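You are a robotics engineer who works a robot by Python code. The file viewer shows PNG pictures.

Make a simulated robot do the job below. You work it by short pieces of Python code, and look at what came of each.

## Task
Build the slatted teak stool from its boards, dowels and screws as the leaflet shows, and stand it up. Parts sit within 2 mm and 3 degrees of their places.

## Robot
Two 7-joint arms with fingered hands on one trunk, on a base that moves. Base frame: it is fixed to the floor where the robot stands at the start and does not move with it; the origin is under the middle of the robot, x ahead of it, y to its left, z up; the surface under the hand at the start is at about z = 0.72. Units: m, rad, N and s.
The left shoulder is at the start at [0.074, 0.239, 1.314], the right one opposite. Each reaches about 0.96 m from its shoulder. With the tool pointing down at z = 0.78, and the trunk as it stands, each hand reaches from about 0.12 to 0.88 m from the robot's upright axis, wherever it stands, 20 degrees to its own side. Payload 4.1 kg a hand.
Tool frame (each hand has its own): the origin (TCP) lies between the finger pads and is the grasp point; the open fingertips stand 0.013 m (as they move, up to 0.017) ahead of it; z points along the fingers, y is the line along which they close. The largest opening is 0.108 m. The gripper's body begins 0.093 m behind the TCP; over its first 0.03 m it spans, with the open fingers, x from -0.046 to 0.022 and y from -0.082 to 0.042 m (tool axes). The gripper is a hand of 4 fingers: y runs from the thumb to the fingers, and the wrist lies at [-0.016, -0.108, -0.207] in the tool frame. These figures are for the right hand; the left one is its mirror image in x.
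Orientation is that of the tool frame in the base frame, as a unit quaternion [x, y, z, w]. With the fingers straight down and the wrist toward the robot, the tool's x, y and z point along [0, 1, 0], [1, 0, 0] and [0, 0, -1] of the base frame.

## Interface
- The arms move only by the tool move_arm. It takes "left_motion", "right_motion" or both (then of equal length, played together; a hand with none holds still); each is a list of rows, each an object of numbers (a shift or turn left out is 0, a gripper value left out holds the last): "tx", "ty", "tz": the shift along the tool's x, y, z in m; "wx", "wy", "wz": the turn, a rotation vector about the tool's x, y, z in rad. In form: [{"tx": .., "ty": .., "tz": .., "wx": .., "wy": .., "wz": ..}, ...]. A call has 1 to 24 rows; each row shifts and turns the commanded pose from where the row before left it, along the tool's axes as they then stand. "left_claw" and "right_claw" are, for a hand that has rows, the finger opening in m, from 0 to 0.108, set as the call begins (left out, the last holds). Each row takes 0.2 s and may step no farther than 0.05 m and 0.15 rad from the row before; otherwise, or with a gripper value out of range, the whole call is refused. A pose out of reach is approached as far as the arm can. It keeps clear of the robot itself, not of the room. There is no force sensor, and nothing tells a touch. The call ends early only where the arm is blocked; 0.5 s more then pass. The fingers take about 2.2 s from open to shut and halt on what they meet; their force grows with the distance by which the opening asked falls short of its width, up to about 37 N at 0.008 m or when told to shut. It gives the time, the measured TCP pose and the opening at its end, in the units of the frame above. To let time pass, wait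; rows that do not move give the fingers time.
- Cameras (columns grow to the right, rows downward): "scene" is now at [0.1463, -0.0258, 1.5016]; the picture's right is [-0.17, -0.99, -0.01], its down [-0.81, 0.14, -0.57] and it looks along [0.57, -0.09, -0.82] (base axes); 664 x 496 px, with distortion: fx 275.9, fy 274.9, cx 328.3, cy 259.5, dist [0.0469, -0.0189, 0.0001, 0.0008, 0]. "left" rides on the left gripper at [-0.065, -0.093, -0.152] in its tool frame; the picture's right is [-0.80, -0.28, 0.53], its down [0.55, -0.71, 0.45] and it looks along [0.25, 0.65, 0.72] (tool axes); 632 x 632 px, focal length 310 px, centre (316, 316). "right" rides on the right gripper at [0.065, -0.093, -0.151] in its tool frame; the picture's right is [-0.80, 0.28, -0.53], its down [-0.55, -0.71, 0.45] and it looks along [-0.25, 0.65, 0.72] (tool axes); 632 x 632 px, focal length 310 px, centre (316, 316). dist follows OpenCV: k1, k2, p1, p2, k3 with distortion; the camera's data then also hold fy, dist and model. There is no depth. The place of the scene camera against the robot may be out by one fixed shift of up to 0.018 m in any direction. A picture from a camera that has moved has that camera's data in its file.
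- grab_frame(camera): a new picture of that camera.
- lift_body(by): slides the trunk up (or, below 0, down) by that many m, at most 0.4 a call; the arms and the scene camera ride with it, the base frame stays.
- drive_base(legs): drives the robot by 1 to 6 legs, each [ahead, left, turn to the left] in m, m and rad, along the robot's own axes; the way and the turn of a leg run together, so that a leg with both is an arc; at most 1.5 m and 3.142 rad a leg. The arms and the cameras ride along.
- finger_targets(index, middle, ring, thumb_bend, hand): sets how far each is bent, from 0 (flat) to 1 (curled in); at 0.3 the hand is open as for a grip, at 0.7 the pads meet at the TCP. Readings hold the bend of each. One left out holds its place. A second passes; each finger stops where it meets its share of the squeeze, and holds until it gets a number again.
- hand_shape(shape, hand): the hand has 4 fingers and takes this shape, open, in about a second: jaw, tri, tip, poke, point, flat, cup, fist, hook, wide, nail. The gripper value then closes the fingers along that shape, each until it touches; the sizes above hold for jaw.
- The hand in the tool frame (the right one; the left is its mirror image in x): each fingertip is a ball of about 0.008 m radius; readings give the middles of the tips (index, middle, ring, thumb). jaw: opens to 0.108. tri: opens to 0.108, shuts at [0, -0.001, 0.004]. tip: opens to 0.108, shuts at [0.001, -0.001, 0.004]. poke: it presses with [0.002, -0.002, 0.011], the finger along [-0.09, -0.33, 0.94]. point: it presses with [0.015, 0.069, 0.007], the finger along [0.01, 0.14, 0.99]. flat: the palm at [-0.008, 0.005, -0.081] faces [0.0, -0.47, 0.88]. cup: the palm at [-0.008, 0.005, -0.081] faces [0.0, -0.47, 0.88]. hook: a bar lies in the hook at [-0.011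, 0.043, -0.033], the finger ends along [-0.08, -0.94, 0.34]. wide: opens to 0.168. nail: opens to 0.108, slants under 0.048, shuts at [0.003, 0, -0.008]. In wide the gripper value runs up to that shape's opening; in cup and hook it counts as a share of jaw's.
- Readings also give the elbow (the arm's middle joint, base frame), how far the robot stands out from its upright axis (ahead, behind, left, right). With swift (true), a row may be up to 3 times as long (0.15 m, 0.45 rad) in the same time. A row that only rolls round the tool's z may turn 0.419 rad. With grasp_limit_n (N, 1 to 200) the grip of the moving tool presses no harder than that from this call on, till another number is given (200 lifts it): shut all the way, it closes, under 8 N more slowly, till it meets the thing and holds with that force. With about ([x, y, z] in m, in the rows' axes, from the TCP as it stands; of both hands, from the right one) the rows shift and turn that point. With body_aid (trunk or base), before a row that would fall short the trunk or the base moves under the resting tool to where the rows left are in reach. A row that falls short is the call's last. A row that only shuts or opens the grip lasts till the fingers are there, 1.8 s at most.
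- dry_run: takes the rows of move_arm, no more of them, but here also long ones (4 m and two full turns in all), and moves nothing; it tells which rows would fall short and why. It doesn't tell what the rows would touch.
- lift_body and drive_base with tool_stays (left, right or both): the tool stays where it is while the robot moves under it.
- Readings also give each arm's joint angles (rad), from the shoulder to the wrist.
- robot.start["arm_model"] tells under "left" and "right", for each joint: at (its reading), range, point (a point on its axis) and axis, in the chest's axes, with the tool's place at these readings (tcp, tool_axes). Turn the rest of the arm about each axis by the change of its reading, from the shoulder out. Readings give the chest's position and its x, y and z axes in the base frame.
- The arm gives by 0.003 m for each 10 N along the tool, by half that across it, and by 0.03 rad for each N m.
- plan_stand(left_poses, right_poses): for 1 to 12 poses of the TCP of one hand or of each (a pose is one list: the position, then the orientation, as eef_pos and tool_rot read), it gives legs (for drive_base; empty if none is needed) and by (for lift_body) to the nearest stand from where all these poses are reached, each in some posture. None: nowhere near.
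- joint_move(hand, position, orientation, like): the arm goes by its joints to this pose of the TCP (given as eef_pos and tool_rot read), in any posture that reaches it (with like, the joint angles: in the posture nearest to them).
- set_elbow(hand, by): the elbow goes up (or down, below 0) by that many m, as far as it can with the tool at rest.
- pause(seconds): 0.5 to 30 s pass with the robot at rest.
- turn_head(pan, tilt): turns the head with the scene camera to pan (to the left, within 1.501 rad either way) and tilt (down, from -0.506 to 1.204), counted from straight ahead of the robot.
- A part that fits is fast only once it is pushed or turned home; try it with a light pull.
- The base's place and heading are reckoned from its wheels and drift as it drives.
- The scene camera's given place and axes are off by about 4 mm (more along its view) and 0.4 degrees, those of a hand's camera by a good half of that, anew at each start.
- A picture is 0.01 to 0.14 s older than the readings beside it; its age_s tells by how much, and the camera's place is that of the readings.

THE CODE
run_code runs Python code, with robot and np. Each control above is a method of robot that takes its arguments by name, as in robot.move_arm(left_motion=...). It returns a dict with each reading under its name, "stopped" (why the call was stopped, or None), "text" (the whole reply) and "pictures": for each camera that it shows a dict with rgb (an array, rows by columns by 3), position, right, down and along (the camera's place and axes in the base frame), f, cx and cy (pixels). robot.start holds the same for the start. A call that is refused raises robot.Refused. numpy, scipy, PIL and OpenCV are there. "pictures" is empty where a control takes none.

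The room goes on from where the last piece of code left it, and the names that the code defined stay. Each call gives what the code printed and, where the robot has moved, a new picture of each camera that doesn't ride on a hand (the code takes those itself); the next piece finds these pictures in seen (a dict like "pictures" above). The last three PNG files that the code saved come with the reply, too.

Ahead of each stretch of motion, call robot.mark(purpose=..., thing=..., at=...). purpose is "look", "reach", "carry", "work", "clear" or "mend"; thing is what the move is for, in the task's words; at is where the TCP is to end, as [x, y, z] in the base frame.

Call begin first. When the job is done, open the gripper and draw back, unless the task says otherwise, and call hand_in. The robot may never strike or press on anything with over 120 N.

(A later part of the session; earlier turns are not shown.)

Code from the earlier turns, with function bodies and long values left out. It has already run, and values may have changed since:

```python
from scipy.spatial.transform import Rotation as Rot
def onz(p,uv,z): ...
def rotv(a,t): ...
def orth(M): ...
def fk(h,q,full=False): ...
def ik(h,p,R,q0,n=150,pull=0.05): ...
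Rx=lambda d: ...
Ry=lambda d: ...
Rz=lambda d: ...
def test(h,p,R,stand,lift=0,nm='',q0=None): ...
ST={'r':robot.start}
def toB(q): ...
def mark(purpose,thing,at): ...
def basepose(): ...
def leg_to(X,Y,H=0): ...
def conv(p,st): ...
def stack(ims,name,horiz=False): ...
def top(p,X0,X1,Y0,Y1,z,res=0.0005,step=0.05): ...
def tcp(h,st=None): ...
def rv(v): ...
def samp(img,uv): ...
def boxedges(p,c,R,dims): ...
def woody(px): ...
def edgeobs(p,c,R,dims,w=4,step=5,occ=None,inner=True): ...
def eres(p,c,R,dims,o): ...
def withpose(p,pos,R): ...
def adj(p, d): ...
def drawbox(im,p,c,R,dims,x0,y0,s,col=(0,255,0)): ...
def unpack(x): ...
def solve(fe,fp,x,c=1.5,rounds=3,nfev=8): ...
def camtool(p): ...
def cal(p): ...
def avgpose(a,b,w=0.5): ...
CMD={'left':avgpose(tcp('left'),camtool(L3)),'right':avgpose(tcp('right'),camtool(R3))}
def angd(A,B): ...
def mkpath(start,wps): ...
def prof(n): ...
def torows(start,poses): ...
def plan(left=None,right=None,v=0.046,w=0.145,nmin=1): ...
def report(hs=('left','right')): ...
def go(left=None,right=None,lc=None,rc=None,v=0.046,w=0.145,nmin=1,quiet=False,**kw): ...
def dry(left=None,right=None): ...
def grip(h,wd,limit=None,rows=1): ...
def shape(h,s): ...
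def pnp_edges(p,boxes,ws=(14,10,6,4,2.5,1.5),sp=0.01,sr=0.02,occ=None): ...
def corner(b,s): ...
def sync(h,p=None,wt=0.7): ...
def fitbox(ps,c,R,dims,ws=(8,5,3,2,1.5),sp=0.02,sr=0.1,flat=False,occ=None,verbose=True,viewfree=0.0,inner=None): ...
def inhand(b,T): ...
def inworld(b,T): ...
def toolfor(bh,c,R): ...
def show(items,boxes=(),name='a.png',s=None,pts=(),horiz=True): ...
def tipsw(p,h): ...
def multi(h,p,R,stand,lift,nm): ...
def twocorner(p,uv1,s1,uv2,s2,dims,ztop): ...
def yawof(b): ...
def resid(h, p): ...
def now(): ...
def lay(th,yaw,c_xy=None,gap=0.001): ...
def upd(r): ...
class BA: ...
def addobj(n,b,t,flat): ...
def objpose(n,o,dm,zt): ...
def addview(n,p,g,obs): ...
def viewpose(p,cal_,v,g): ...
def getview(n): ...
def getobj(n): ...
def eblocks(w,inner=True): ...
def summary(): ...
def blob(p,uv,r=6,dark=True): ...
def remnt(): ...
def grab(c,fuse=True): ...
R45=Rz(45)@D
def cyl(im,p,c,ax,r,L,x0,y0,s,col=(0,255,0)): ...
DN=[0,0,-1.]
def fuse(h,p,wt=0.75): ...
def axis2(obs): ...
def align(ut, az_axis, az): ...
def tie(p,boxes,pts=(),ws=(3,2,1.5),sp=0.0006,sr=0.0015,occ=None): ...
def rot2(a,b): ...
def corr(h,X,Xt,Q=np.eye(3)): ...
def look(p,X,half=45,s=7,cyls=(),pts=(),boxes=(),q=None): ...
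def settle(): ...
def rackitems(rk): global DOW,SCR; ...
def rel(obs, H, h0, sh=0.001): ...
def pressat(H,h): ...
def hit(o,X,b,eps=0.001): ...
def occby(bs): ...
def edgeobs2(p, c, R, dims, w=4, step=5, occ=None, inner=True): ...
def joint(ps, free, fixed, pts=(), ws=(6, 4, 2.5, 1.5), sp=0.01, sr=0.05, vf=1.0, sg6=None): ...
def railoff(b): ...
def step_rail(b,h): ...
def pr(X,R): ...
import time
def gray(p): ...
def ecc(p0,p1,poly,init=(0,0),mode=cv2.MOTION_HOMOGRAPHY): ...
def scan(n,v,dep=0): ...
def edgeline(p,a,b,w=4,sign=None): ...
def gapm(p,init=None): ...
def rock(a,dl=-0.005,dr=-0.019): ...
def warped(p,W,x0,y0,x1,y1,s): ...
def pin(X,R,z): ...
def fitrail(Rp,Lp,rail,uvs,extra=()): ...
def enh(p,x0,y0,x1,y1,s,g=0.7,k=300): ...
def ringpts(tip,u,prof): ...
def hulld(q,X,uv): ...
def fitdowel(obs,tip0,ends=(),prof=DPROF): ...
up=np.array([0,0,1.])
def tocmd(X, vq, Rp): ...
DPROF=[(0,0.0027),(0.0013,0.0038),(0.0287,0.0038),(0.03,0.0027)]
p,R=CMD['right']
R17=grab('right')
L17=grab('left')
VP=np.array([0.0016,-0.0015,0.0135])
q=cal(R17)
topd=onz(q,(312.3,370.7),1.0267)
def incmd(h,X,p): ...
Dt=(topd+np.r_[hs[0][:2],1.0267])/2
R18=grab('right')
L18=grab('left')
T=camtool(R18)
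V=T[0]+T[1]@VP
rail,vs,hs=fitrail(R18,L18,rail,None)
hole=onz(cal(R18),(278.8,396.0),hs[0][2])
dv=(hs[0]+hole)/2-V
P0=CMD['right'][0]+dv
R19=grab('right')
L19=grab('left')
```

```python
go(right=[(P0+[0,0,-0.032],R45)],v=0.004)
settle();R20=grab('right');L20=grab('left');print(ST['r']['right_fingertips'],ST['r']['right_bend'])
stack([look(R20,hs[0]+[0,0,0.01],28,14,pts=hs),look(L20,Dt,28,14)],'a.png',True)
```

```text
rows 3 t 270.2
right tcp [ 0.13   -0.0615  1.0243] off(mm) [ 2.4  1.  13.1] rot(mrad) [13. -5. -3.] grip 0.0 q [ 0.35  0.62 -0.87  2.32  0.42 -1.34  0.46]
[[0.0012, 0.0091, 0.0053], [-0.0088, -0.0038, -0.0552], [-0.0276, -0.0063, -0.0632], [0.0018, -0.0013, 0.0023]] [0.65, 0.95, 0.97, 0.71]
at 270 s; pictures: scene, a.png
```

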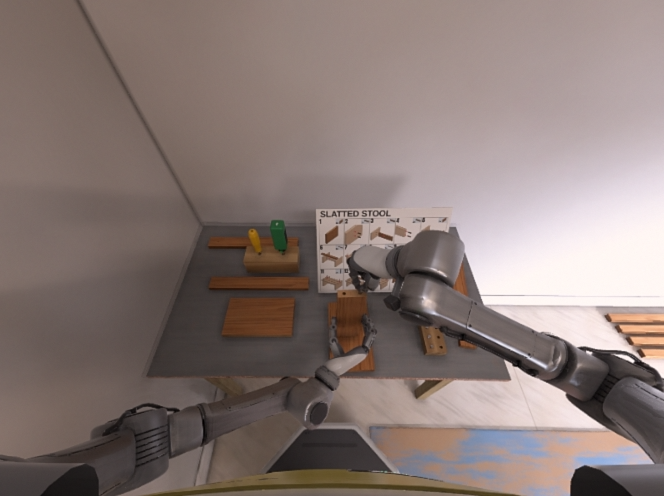

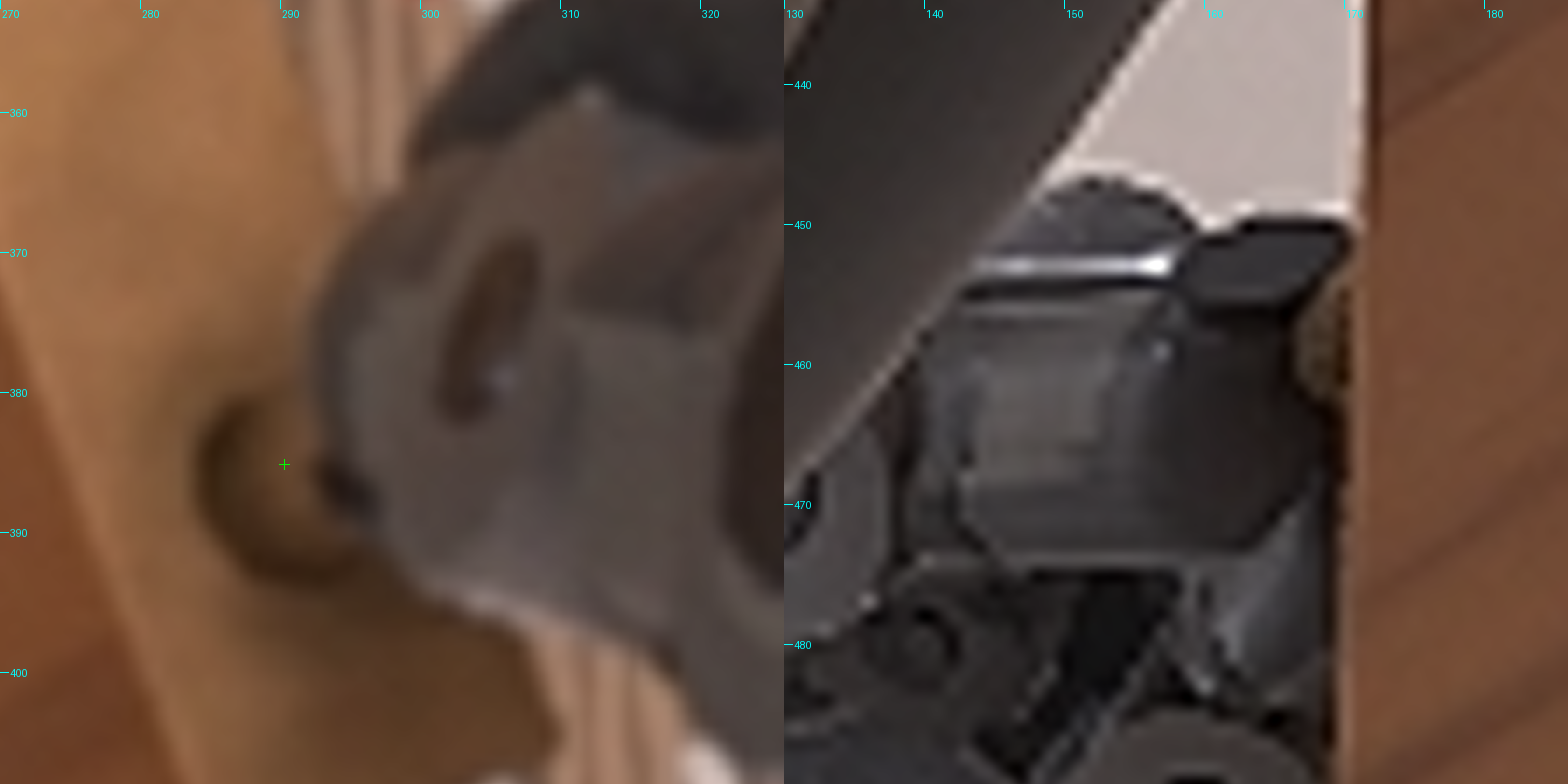

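```python
go(right=[(P0+[-0.001,0,-0.043],R45)],v=0.004)
settle();R21=grab('right');L21=grab('left');print(ST['r']['right_fingertips'],camtool(R21)[0])
stack([look(R21,hs[0]+[0,0,0.01],28,14,pts=hs),look(L21,Dt,28,14)],'b.png',True)
```

```text
rows 3 t 271.3
right tcp [ 0.1277 -0.0621  1.0178] off(mm) [ 1.1  0.4 17.6] rot(mrad) [13. -9. -3.] grip 0.0 q [ 0.34  0.62 -0.88  2.31  0.41 -1.32  0.46]
[[0.0005, 0.0098, 0.0062], [-0.0088, -0.0038, -0.0552], [-0.0276, -0.0063, -0.0632], [0.0019, -0.0008, 0.0]] [ 0.1282 -0.0618  1.0188]
at 271 s; pictures: scene, b.png
```

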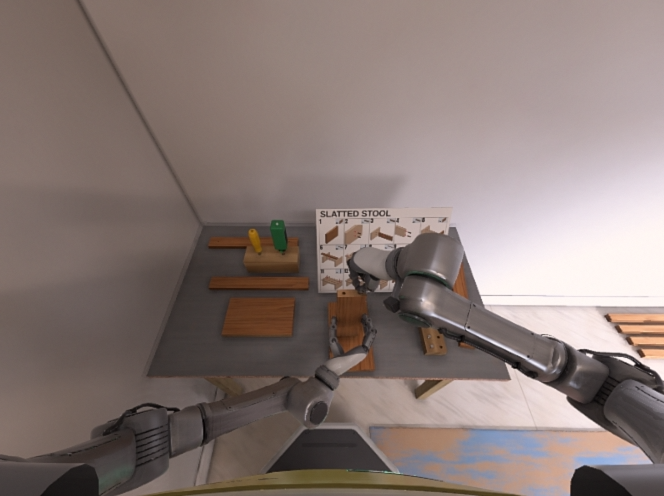

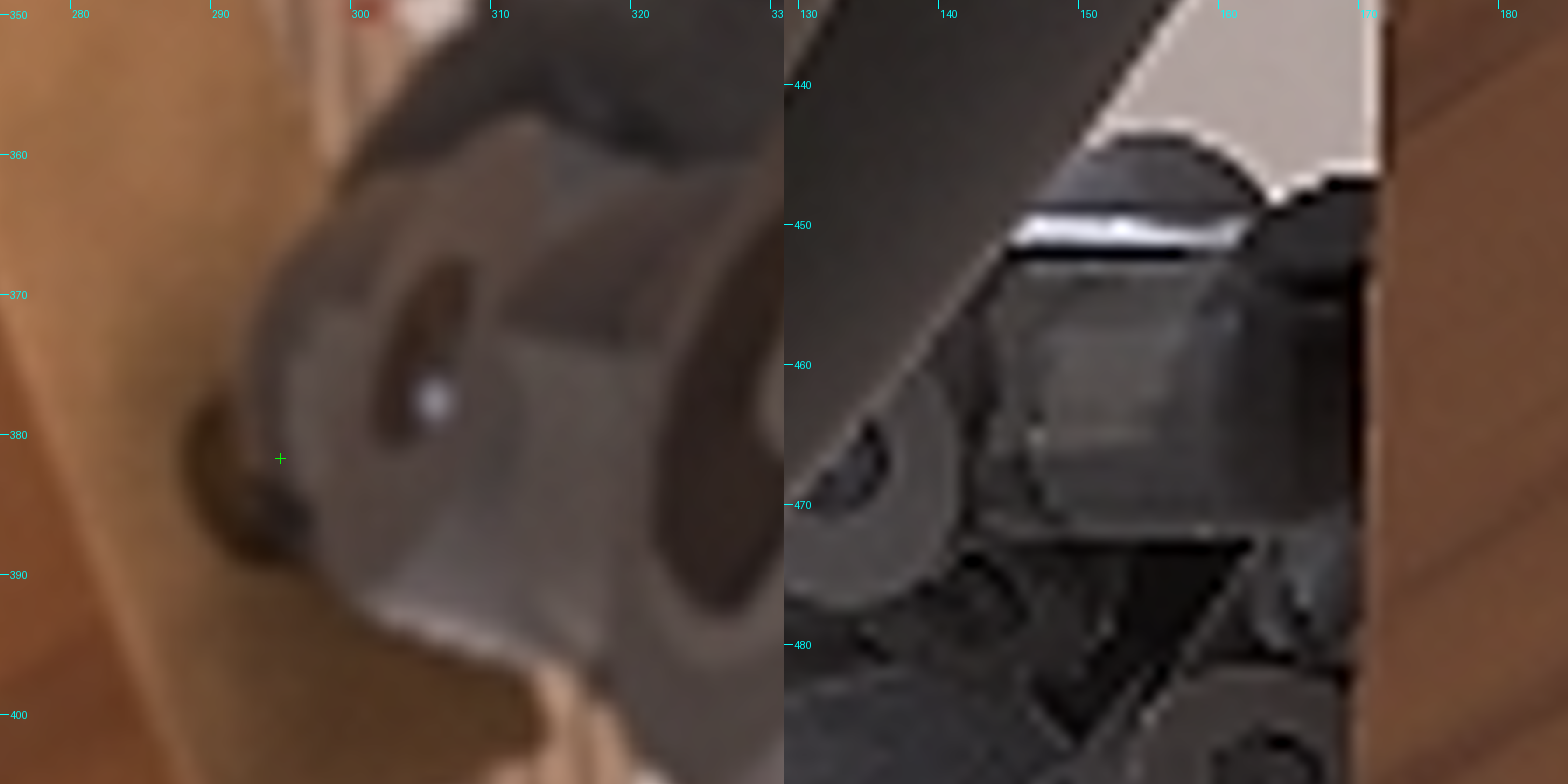

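```python
go(right=[(P0+[-0.001,0,-0.0495],R45)],v=0.004)
settle();R22=grab('right');print(ST['r']['right_fingertips'],camtool(R22)[0])
mark('clear','third dowel',P0+[0,-0.02,0.005])
go(right=[(P0+[0,0,-0.012],R45),(P0+[0.002,-0.022,0.008],R45)],nmin=5)
settle();R23=grab('right');L23=grab('left')
rail,vs,hs=fitrail(R23,L23,rail,None)
stack([look(R22,hs[0]+[0,0,0.01],28,14,pts=hs),look(R23,hs[0]+[0,0,0.005],28,14,q=vs[0],cyls=[(hs[0]+[0,0,0.011],DN,0.0039,0.011)])],'a.png',True)
```

```text
rows 2 t 272.2
right tcp [ 0.1272 -0.0623  1.018 ] off(mm) [ 0.6  0.2 24.3] rot(mrad) [ 18. -14.  -1.] grip 0.0 q [ 0.33  0.62 -0.88  2.31  0.41 -1.31  0.45]
[[0.0005, 0.0098, 0.0062], [-0.0088, -0.0038, -0.0552], [-0.0276, -0.0063, -0.0632], [0.0033, -0.0001, 0.0011]] [ 0.1274 -0.0624  1.0177]
rows 5 t 273.7
right tcp [ 0.1304 -0.0846  1.0508] off(mm) [ 0.8 -0.1 -0.4] rot(mrad) [ 8.  3. -2.] grip 0.0 q [ 0.37  0.69 -0.81  2.4   0.51 -1.38  0.47]
joint shift [ 0.4  0.7 -1.1] turn [-0.01  0.09  0.02] sd [0.48 0.47 0.49] [0.06 0.07 0.12] [(0, 0, 88, 0.26), (1, 0, 228, 0.13)] []
at 274 s; pictures: scene, a.png
```

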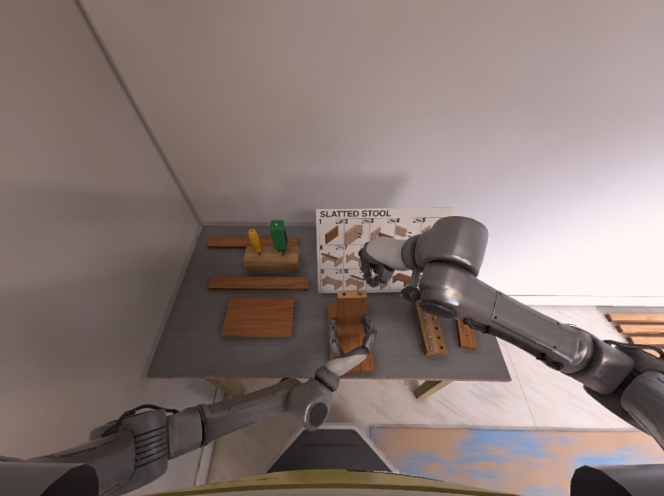

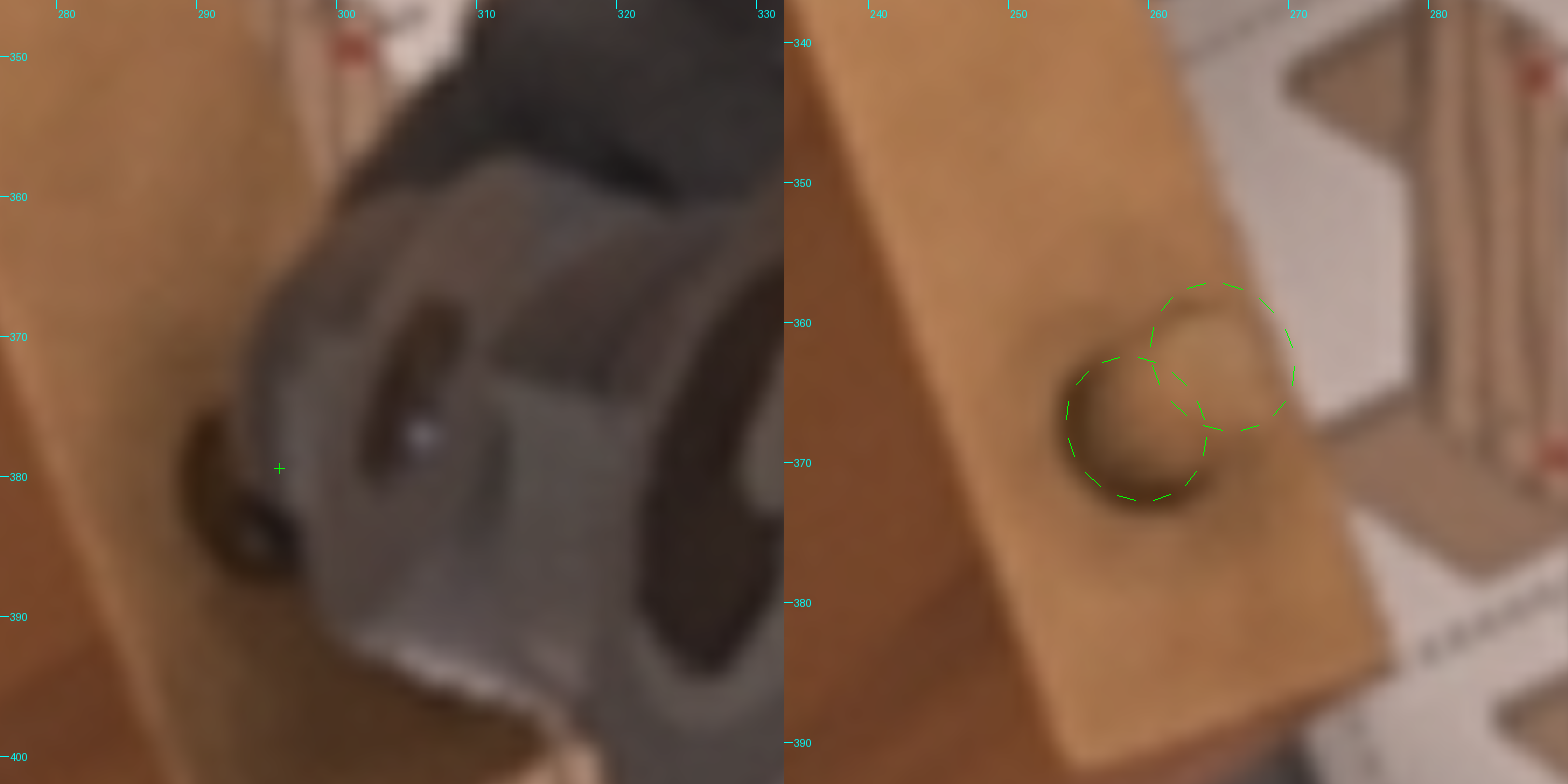

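```python
fuse('right',R23,0.6)
d4=np.array([0.1693,-0.3213,0.7645])
mark('reach','fourth dowel',pin(d4,R45,0.7657)[0])
go(right=[(np.array([0.145,-0.2,0.99]),R45),(np.array([0.165,-0.31,0.85]),R45),pin(d4,R45,0.795)],rc=0.019)
settle();R24=grab('right');L24=grab('left');fuse('right',R24)
look(R24,d4,50,9,cyls=[(d4,DN,0.004,0.0145)]).save('a.png')
```

```text
rows 10 t 276.3
right tcp [ 0.1724 -0.3244  0.7929] off(mm) [ 1.5 -3.  -2.1] rot(mrad) [-0.  4.  2.] grip 0.0187 q [ 0.18  0.9  -0.81  1.63  0.99 -0.53 -0.29]
at 276 s; pictures: scene, a.png
```

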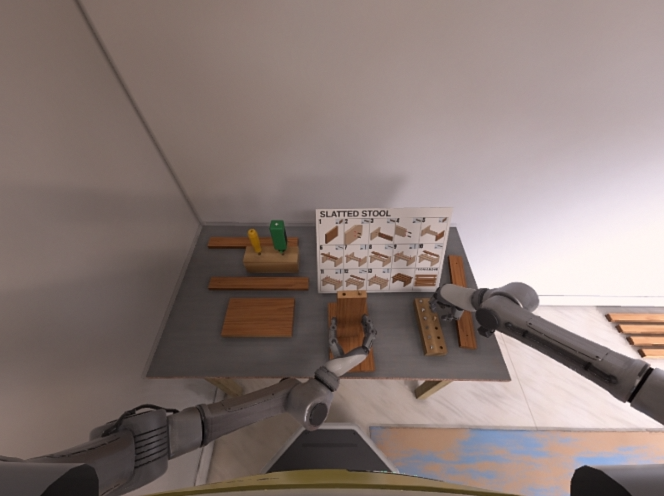

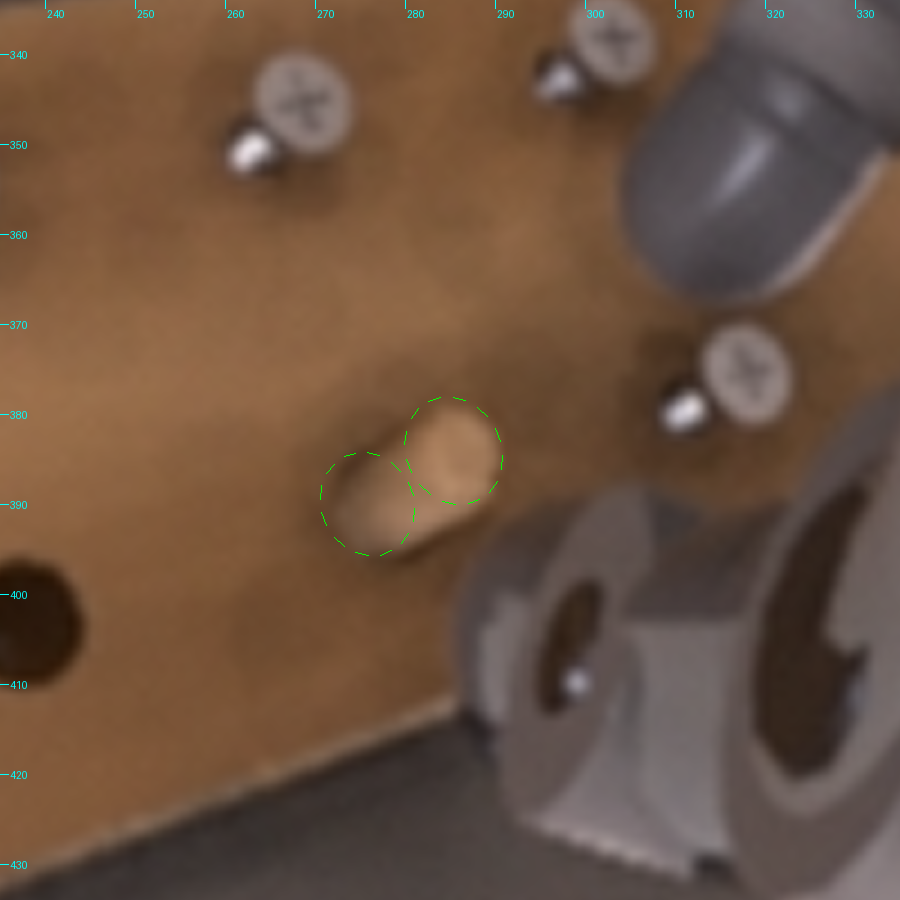

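```python
print(R24['raw'][0]-R24['position'])
d4m=onz(cal(R24),(285.7,384.8),0.7645);print(d4m)
d4=(d4+d4m)/2
go(right=[pin(d4,R45,0.7657)],nmin=5)
grip('right',0.0,limit=2.5);time.sleep(0.6)
TIP=np.array([0.001,-0.0015,0.0294])
mark('carry','fourth dowel',hs[1]-R45@TIP)
go(right=[pin(d4,R45,0.7657+0.028)],v=0.009)
L25=grab('left');R25=grab('right')
T=tcp('right');tip=T[0]+T[1]@TIP
stack([look(R25,tip,40,8,cyls=[(tip+[0,0,0.03],DN,0.004,0.03)]),look(L25,tip,40,8,cyls=[(tip+[0,0,0.03],DN,0.004,0.03)])],'a.png',True)
print(ST['r']['right_fingertips'])
```

```text
[-0.0004  0.0008  0.0003]
[ 0.1693 -0.3218  0.7645]
rows 5 t 277.8
right tcp [ 0.1706 -0.3208  0.7666] off(mm) [-0.3  0.9  0.9] rot(mrad) [ 0. -4. -2.] grip 0.0187 q [ 0.19  0.85 -0.83  1.55  1.   -0.48 -0.34]
right grip 0.0063 bend [0.69, 0.96, 0.98, 0.67] tips [[0.0004, 0.0079, 0.0038], [-0.0101, -0.0035, -0.0553], [-0.0275, -0.0068, -0.064], [-0.0008, -0.0117, 0.0036]]
rows 5 t 281.1
right tcp [ 0.1677 -0.3204  0.7946] off(mm) [-3.2  1.3  0.9] rot(mrad) [ 0. -4. -2.] grip 0.0063 q [ 0.17  0.89 -0.8   1.65  0.96 -0.53 -0.27]
[[0.0004, 0.0079, 0.0038], [-0.0099, -0.0034, -0.056], [-0.0275, -0.0068, -0.064], [-0.0008, -0.0117, 0.0036]]
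at 281 s; pictures: scene, a.png
```

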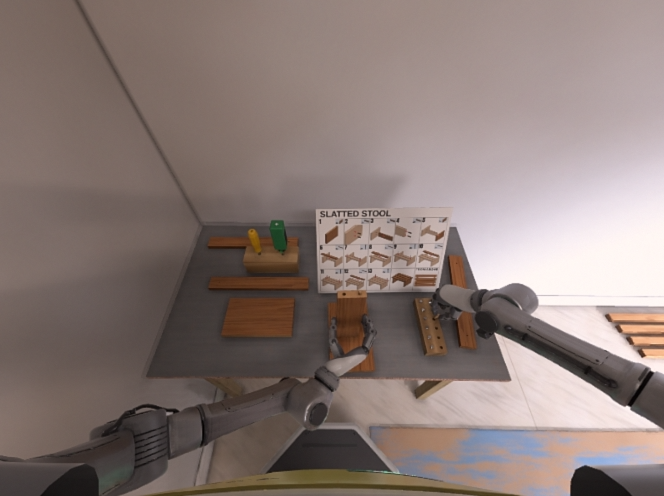

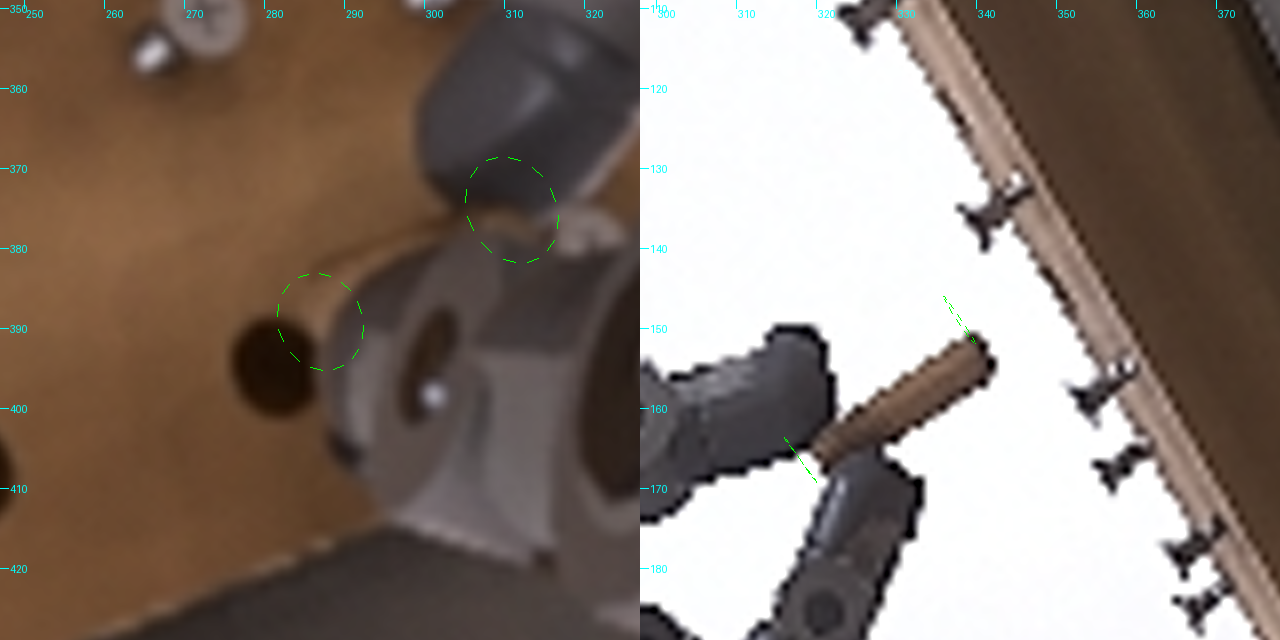

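```python
H2=hs[1].copy()
go(right=[(np.array([0.16,-0.29,0.88]),R45),(np.array([0.135,-0.19,1.03]),R45),(H2+[0,-0.05,0.035]-R45@TIP,R45),(H2+[0,0,0.018]-R45@TIP,R45)],v=0.04)
settle();R26=grab('right');L26=grab('left');fuse('right',R26,0.7)
rail,vs,hs=fitrail(R26,L26,rail,None)
stack([enh(R26,270,360,320,405,16),enh(L26,130,495,180,545,16)],'b.png',True);print(ST['r']['right_fingertips'])
```

```text
rows 14 t 284.4
right tcp [ 0.1252 -0.0206  1.0485] off(mm) [-2.1  1.1  1.5] rot(mrad) [-2. -2. -2.] grip 0.0063 q [ 0.45  0.55 -0.95  2.34  0.4  -1.46  0.56]
joint shift [-0.8 -0.8  0.3] turn [ 0.03 -0.06 -0.01] sd [0.48 0.46 0.48] [0.06 0.07 0.11] [(0, 0, 79, 0.2), (1, 0, 225, 0.14)] []
[[0.0004, 0.0079, 0.0038], [-0.0099, -0.0034, -0.056], [-0.0275, -0.0068, -0.064], [-0.0008, -0.0117, 0.0036]]
at 284 s; pictures: scene, b.png
```

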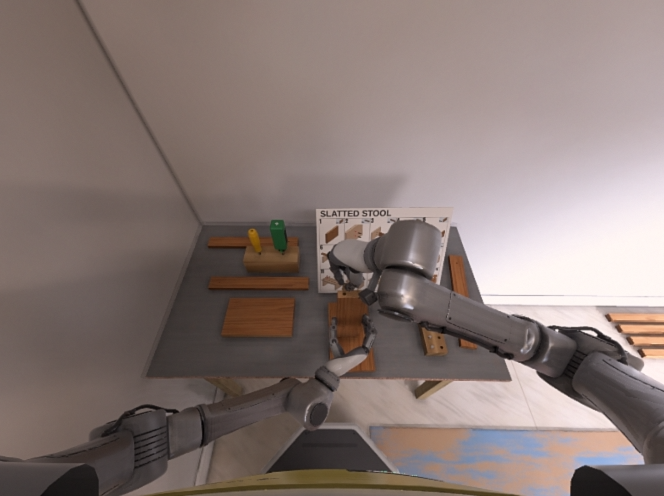

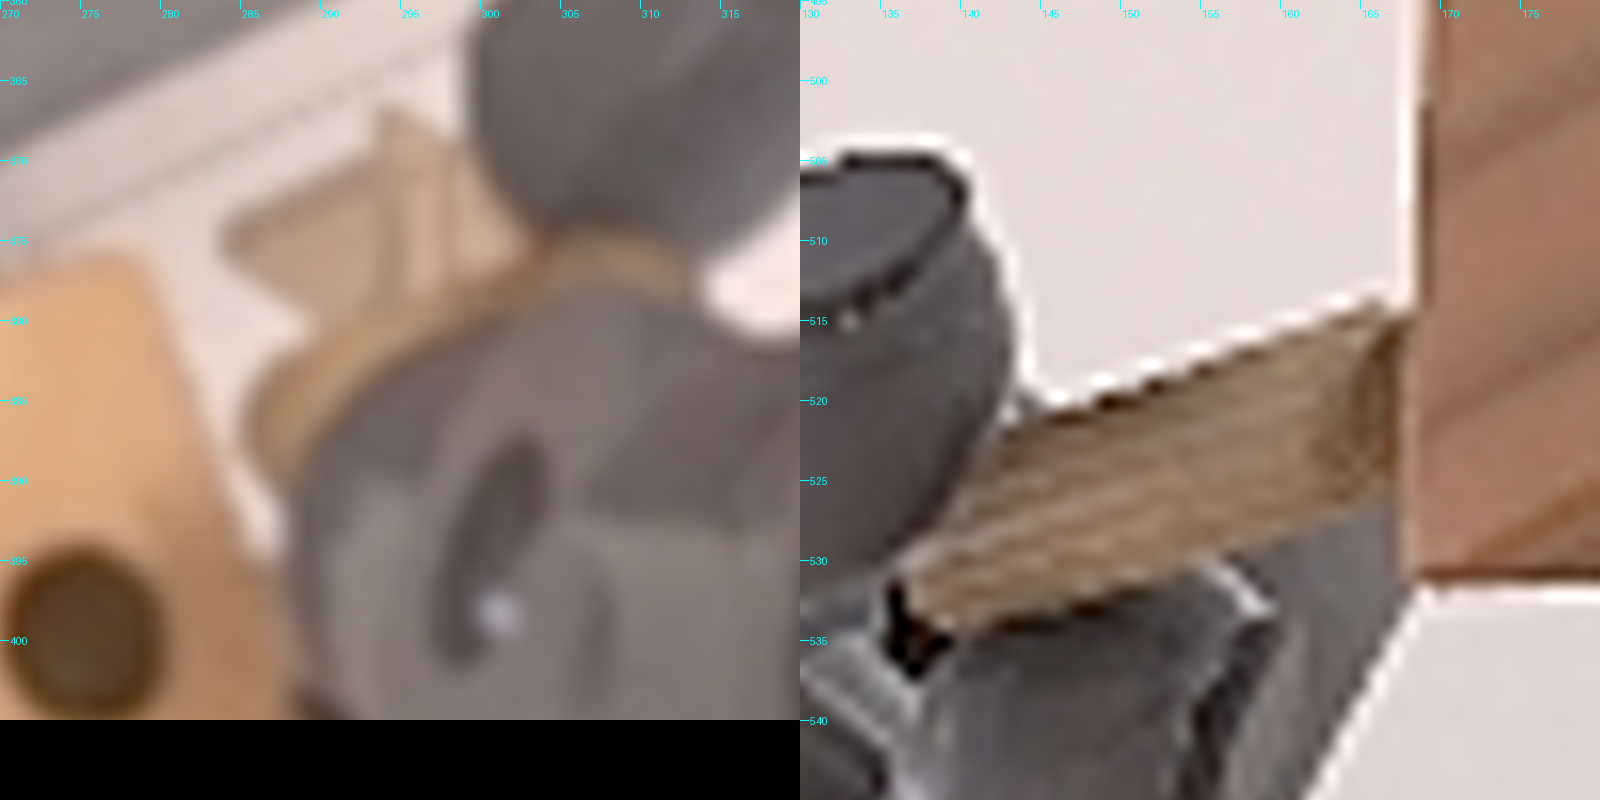

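```python
T=camtool(R26);tip=T[0]+T[1]@TIP
tp,u=fitdowel([(vs[0],[(285,386),(286,383),(290,380.4),(295,378.6),(300,377),(305,374.3),(308,374),(312,376),(313.6,379),(287,390.5)]),(vs[1],[(144,521.3),(150,519.2),(157,516.8),(163,514.6),(166,513.7),(140,534.5),(146,533),(152,531),(160,528.5),(166,526.3),(136.5,531),(138,534)])],tip,[(vs[1],0,(168,519.8))],prof=DPROF)
Hh=onz(vs[0],(275.2,399.6),hs[1][2]);print('hole',Hh,hs[1],'tip-hole',(tp-Hh)*1e3)
print('in hand',T[1].T@(tp-T[0]),T[1].T@u)
Q=rot2(u,up);P1=corr('right',tp,Hh+[0,0,0.004],Q);print(P1[0],np.degrees(Rot.from_matrix(Q).as_rotvec()))
dry(right=[P1])
```

```text
tip [ 0.1278 -0.0195  1.0179] lean deg [-6.9 -6.7] sd [0.29 0.15 0.39] [1.1 0.5] res [-0.3 -0.1  0.2  0.2  0.   0.8  0.3 -0.2 -0.5 -0.8  0.1  0.3  0.3  0.6  0.5 -0.1  0.3  0.2  0.2 -0.1 -1.2 -0.7  0.4 -0.4]
hole [ 0.1249 -0.0227  1.    ] [ 0.1245 -0.023   1.    ] tip-hole [ 2.9431  3.2084 17.8698]
in hand [-0.0006  0.0028  0.0303] [-0.002  -0.1657 -0.9862]
[ 0.1265 -0.0209  1.034 ] [-6.6724  6.8047  0.    ]
2 every row is in reach
right fingertips at the last pose, as now bent (base frame): [[0.794, 0.045, 1.029], [0.79, 0.035, 1.09], [0.784, 0.019, 1.099], [0.775, 0.048, 1.033]]
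at 284 s; pictures: scene
```

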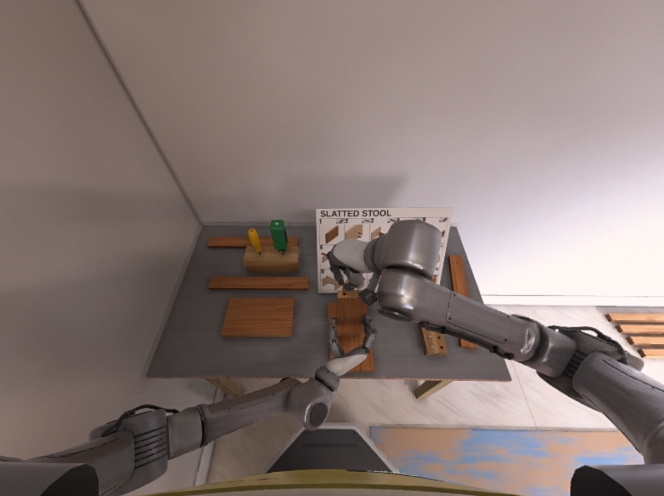

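```python
go(right=[P1],nmin=5)
settle();R27=grab('right');L27=grab('left')
rail,vs,hs=fitrail(R27,L27,rail,None)
stack([enh(R27,270,360,320,405,16),enh(L27,130,495,180,545,16)],'a.png',True);print(ST['r']['right_fingertips'])
```

```text
rows 5 t 285.9
right tcp [ 0.1263 -0.0211  1.0346] off(mm) [-0.3 -0.2  0.6] rot(mrad) [ 4.  2. -2.] grip 0.0063 q [ 0.53  0.51 -0.96  2.26  0.53 -1.59  0.58]
joint shift [-0.2  0.2  0.7] turn [0.1  0.25 0.15] sd [0.48 0.46 0.5 ] [0.06 0.07 0.12] [(0, 0, 61, 0.22), (1, 0, 229, 0.11)] []
[[0.0004, 0.0079, 0.0038], [-0.0099, -0.0034, -0.056], [-0.0275, -0.0068, -0.064], [-0.0008, -0.0117, 0.0036]]
at 286 s; pictures: scene, a.png
```

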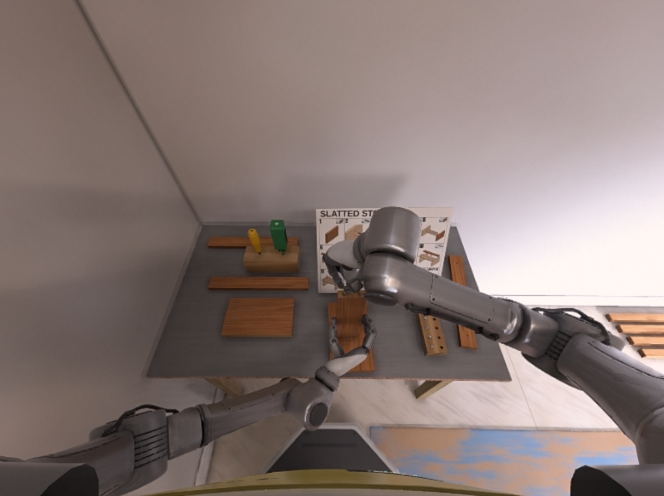

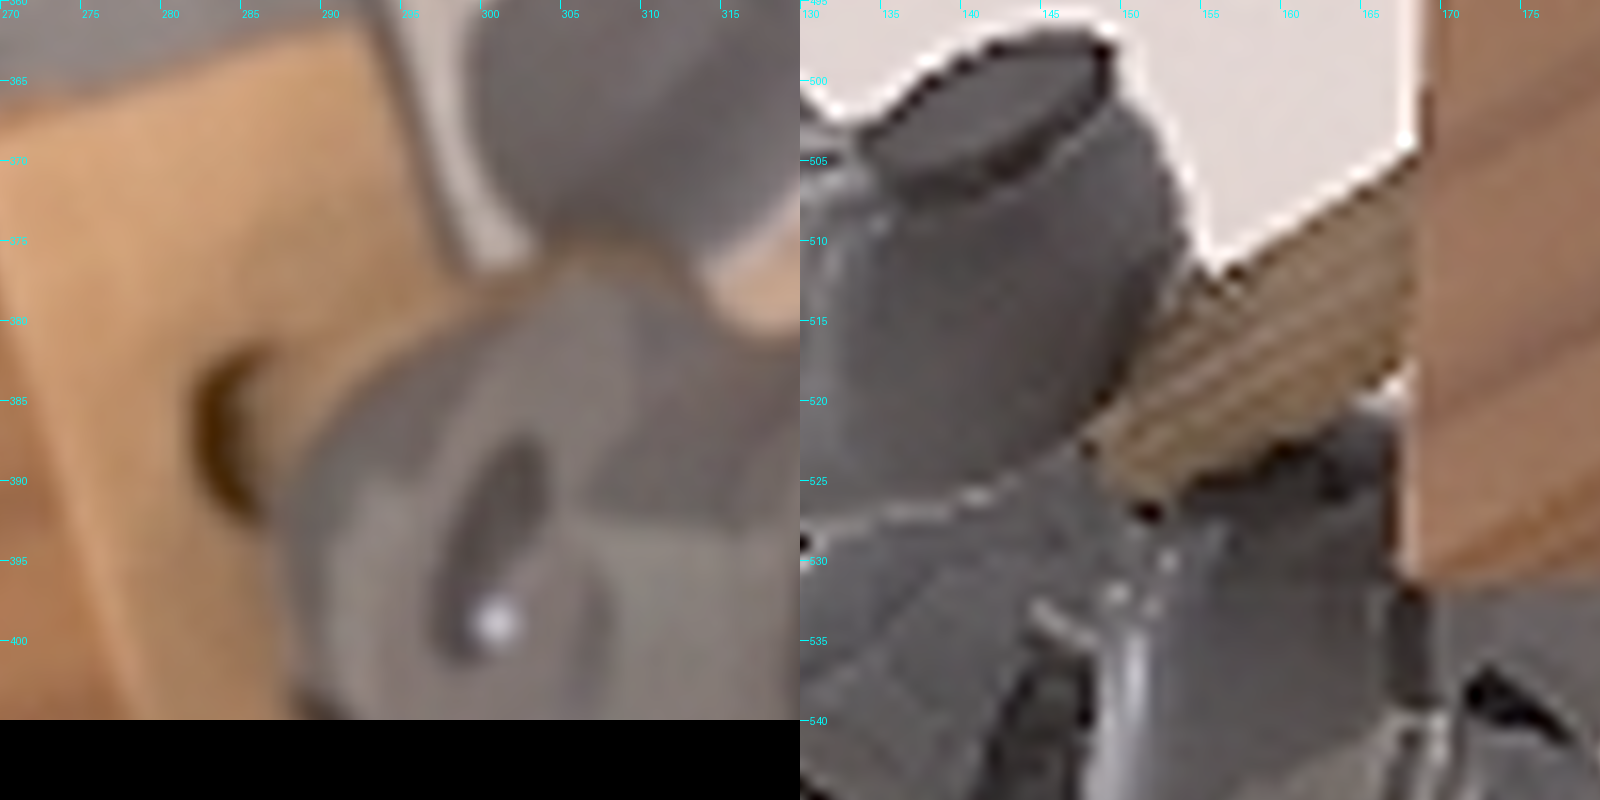

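```python
tp,u=fitdowel([(vs[0],[(285,386),(286,383),(290,380.4),(295,378.6),(300,377),(305,374.3),(308,374),(312,376),(313.6,379),(287,390.5)]),(vs[1],[(156.5,512),(160,509.8),(164,507.2),(168,504.7),(154,525),(160,522),(164,519.8),(167.5,517.8),(148.6,523),(150.5,525.8)])],Hh+[0,0,0.004],prof=DPROF)
Hh=onz(vs[0],(287.4,387.1),hs[1][2]);print('hole',Hh,hs[1],'tip-hole',(tp-Hh)*1e3)
T=camtool(R27);print('in hand',T[1].T@(tp-T[0]),T[1].T@u)
```

```text
tip [ 0.1256 -0.0232  1.0036] lean deg [-0.9 -0.5] sd [0.31 0.25 0.34] [0.8 0.8] res [-0.1  0.1  0.3  0.3  0.2  1.1  0.6  0.2 -0.1 -0.6 -0.1  0.1  0.4  0.6 -0.6 -0.4 -0.4 -0.5 -0.4 -0. ]
hole [ 0.1255 -0.0228  1.0007] [ 0.1249 -0.023   1.0007] tip-hole [ 0.1239 -0.3492  2.8746]
in hand [-0.0012  0.0033  0.0312] [ 0.007  -0.1814 -0.9834]
at 286 s; pictures: none, as the robot has not moved
```

```python
p,R=CMD['right']
go(right=[(p+[-0.0003,0.0003,-0.0085],R)],nmin=5)
settle();R28=grab('right');L28=grab('left');print(ST['r']['right_fingertips'])
stack([enh(R28,270,360,320,405,16),enh(L28,130,495,180,545,16)],'b.png',True)
```

```text
rows 5 t 287.4
right tcp [ 0.1267 -0.0214  1.0271] off(mm) [ 0.4 -0.9  1.6] rot(mrad) [ 4.  2. -2.] grip 0.0066 q [ 0.52  0.51 -0.96  2.25  0.52 -1.57  0.58]
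[[0.0004, 0.0079, 0.0038], [-0.0099, -0.0034, -0.056], [-0.0275, -0.0068, -0.064], [-0.0008, -0.0117, 0.0036]]
at 287 s; pictures: scene, b.png
```

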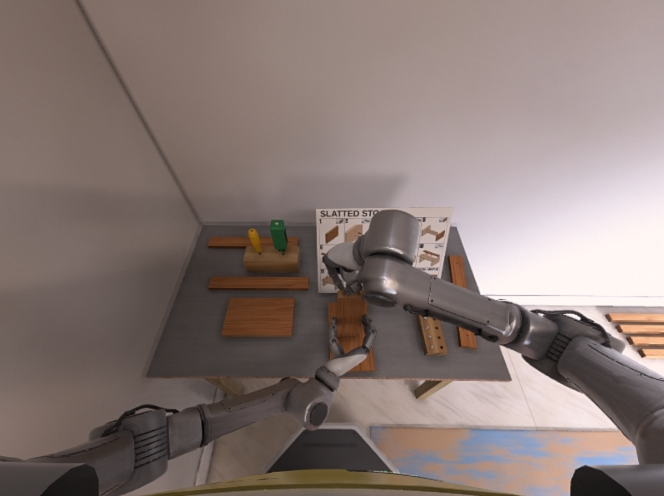

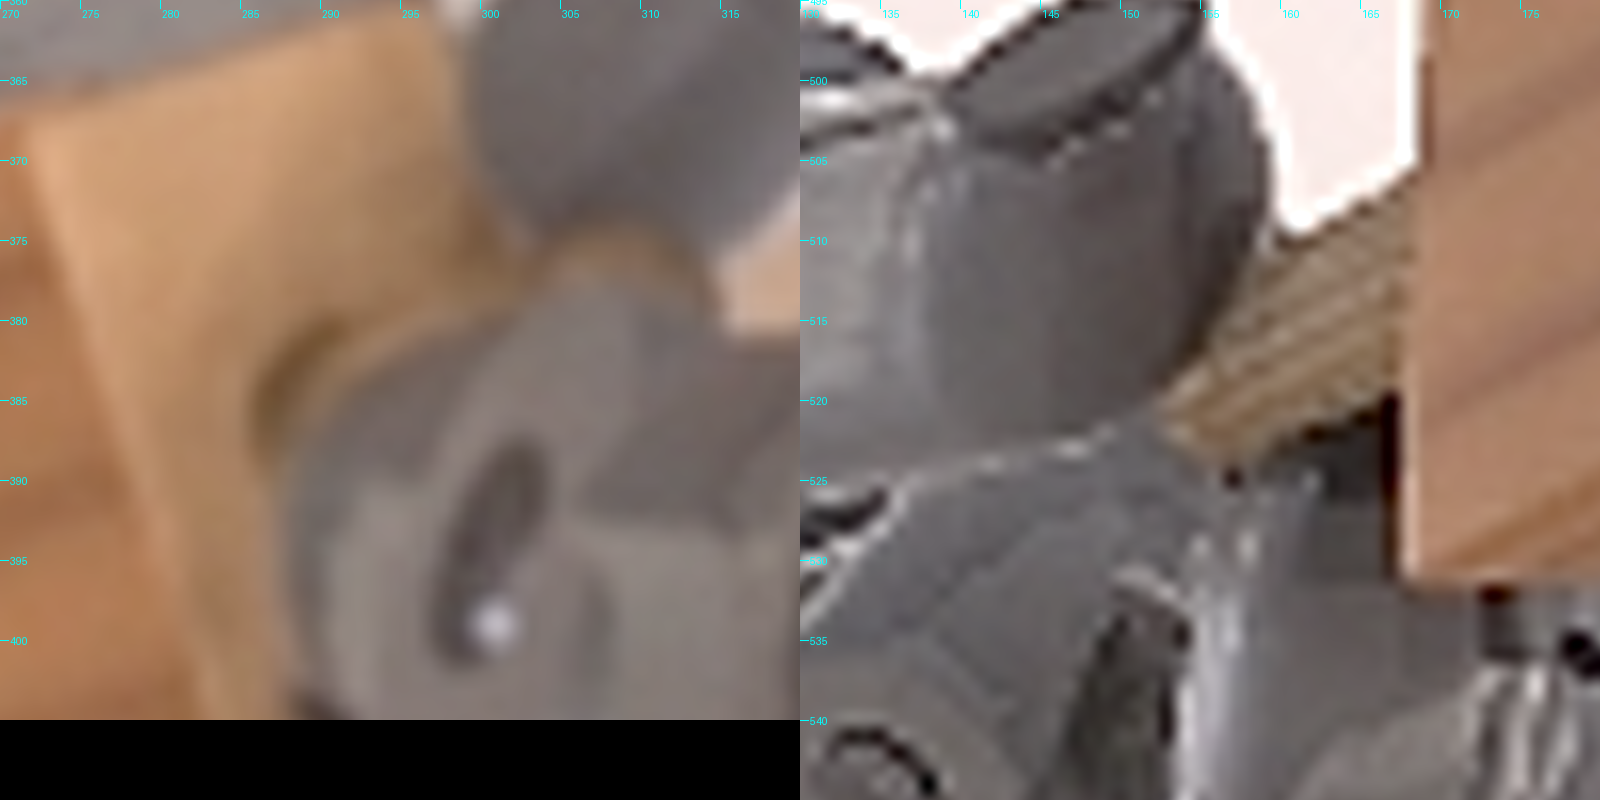

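```python
Dt=np.r_[(Hh[:2]+hs[1][:2])/2,1.027]
mark('work','fourth dowel: press home',Dt+[0,0,-0.008])
p,R=CMD['right']
go(right=[(p+[0,0,0.001],R)],rc=0.018,nmin=2,quiet=True)
go(right=[(p+[0,0,0.012],R),pr(Dt+[0,0,0.003],R45)],nmin=4,quiet=True)
grip('right',0.0,limit=200)
settle();R29=grab('right');L29=grab('left');report(['right'])
rail,vs,hs=fitrail(R29,L29,rail,None)
T=camtool(R29);V=T[0]+T[1]@VP;print('V',V,hs[1])
stack([look(R29,Dt,28,14,pts=[hs[1],V]),look(L29,Dt,28,14,pts=[Dt,V])],'a.png',True)
```

```text
right grip 0.0001 bend [0.7, 0.94, 0.96, 0.7] tips [[0.0025, 0.0022, 0.0037], [-0.0097, -0.0044, -0.0549], [-0.0267, -0.0081, -0.0618], [0.002, -0.0058, 0.0036]]
right tcp [ 0.128  -0.0213  1.0455] off(mm) [0.6 1.6 2. ] rot(mrad) [ 2.  0. -1.] grip 0.0001 q [ 0.44  0.55 -0.94  2.33  0.4  -1.44  0.56]
joint shift [ 0.3  0.5 -0.3] turn [-0.14 -0.17 -0.05] sd [0.48 0.46 0.48] [0.06 0.07 0.11] [(0, 0, 77, 0.23), (1, 0, 226, 0.1)] []
V [ 0.1258 -0.0221  1.0311] [ 0.1248 -0.0221  1.0004]
at 292 s; pictures: scene, a.png
```

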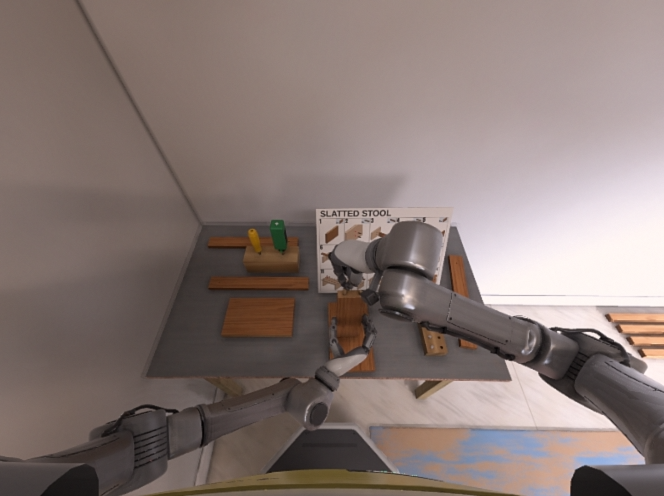

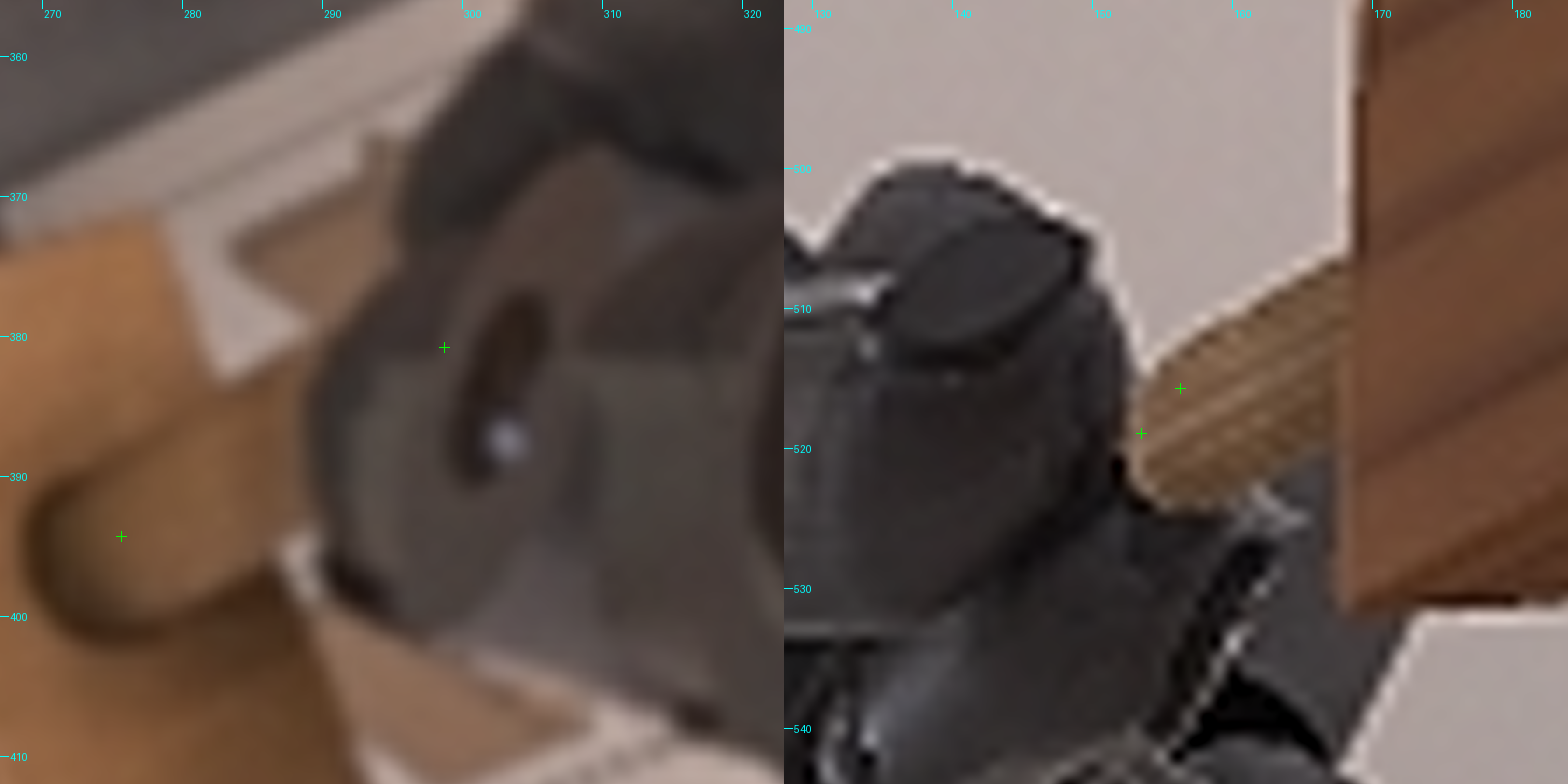

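```python
hole=onz(cal(R29),(274.8,395.6),hs[1][2]);V=T[0]+T[1]@[0.0022,-0.002,0.0135]
dv=(hs[1]+2*hole)/3-V;dv[2]=0;print(hole,dv)
P0=CMD['right'][0]+dv
go(right=[(P0+[0,0,-0.003],R45),(P0+[0,0,-0.029],R45)],v=0.005)
settle();R30=grab('right');L30=grab('left');print(ST['r']['right_fingertips'])
stack([look(R30,hs[1]+[0,0,0.01],28,14,pts=hs),look(L30,Dt,28,14)],'b.png',True)
```

```text
[ 0.1239 -0.0228  1.0004] [-0.0009 -0.0005  0.    ]
rows 8 t 293.6
right tcp [ 0.127  -0.0227  1.0265] off(mm) [ 0.5  0.8 12. ] rot(mrad) [ 7. -7. -1.] grip 0.0001 q [ 0.42  0.55 -0.96  2.29  0.37 -1.39  0.53]
[[0.0033, 0.0068, 0.0059], [-0.0107, -0.0037, -0.0565], [-0.026, -0.0069, -0.0652], [0.0018, -0.0017, 0.0023]]
at 294 s; pictures: scene, b.png
```

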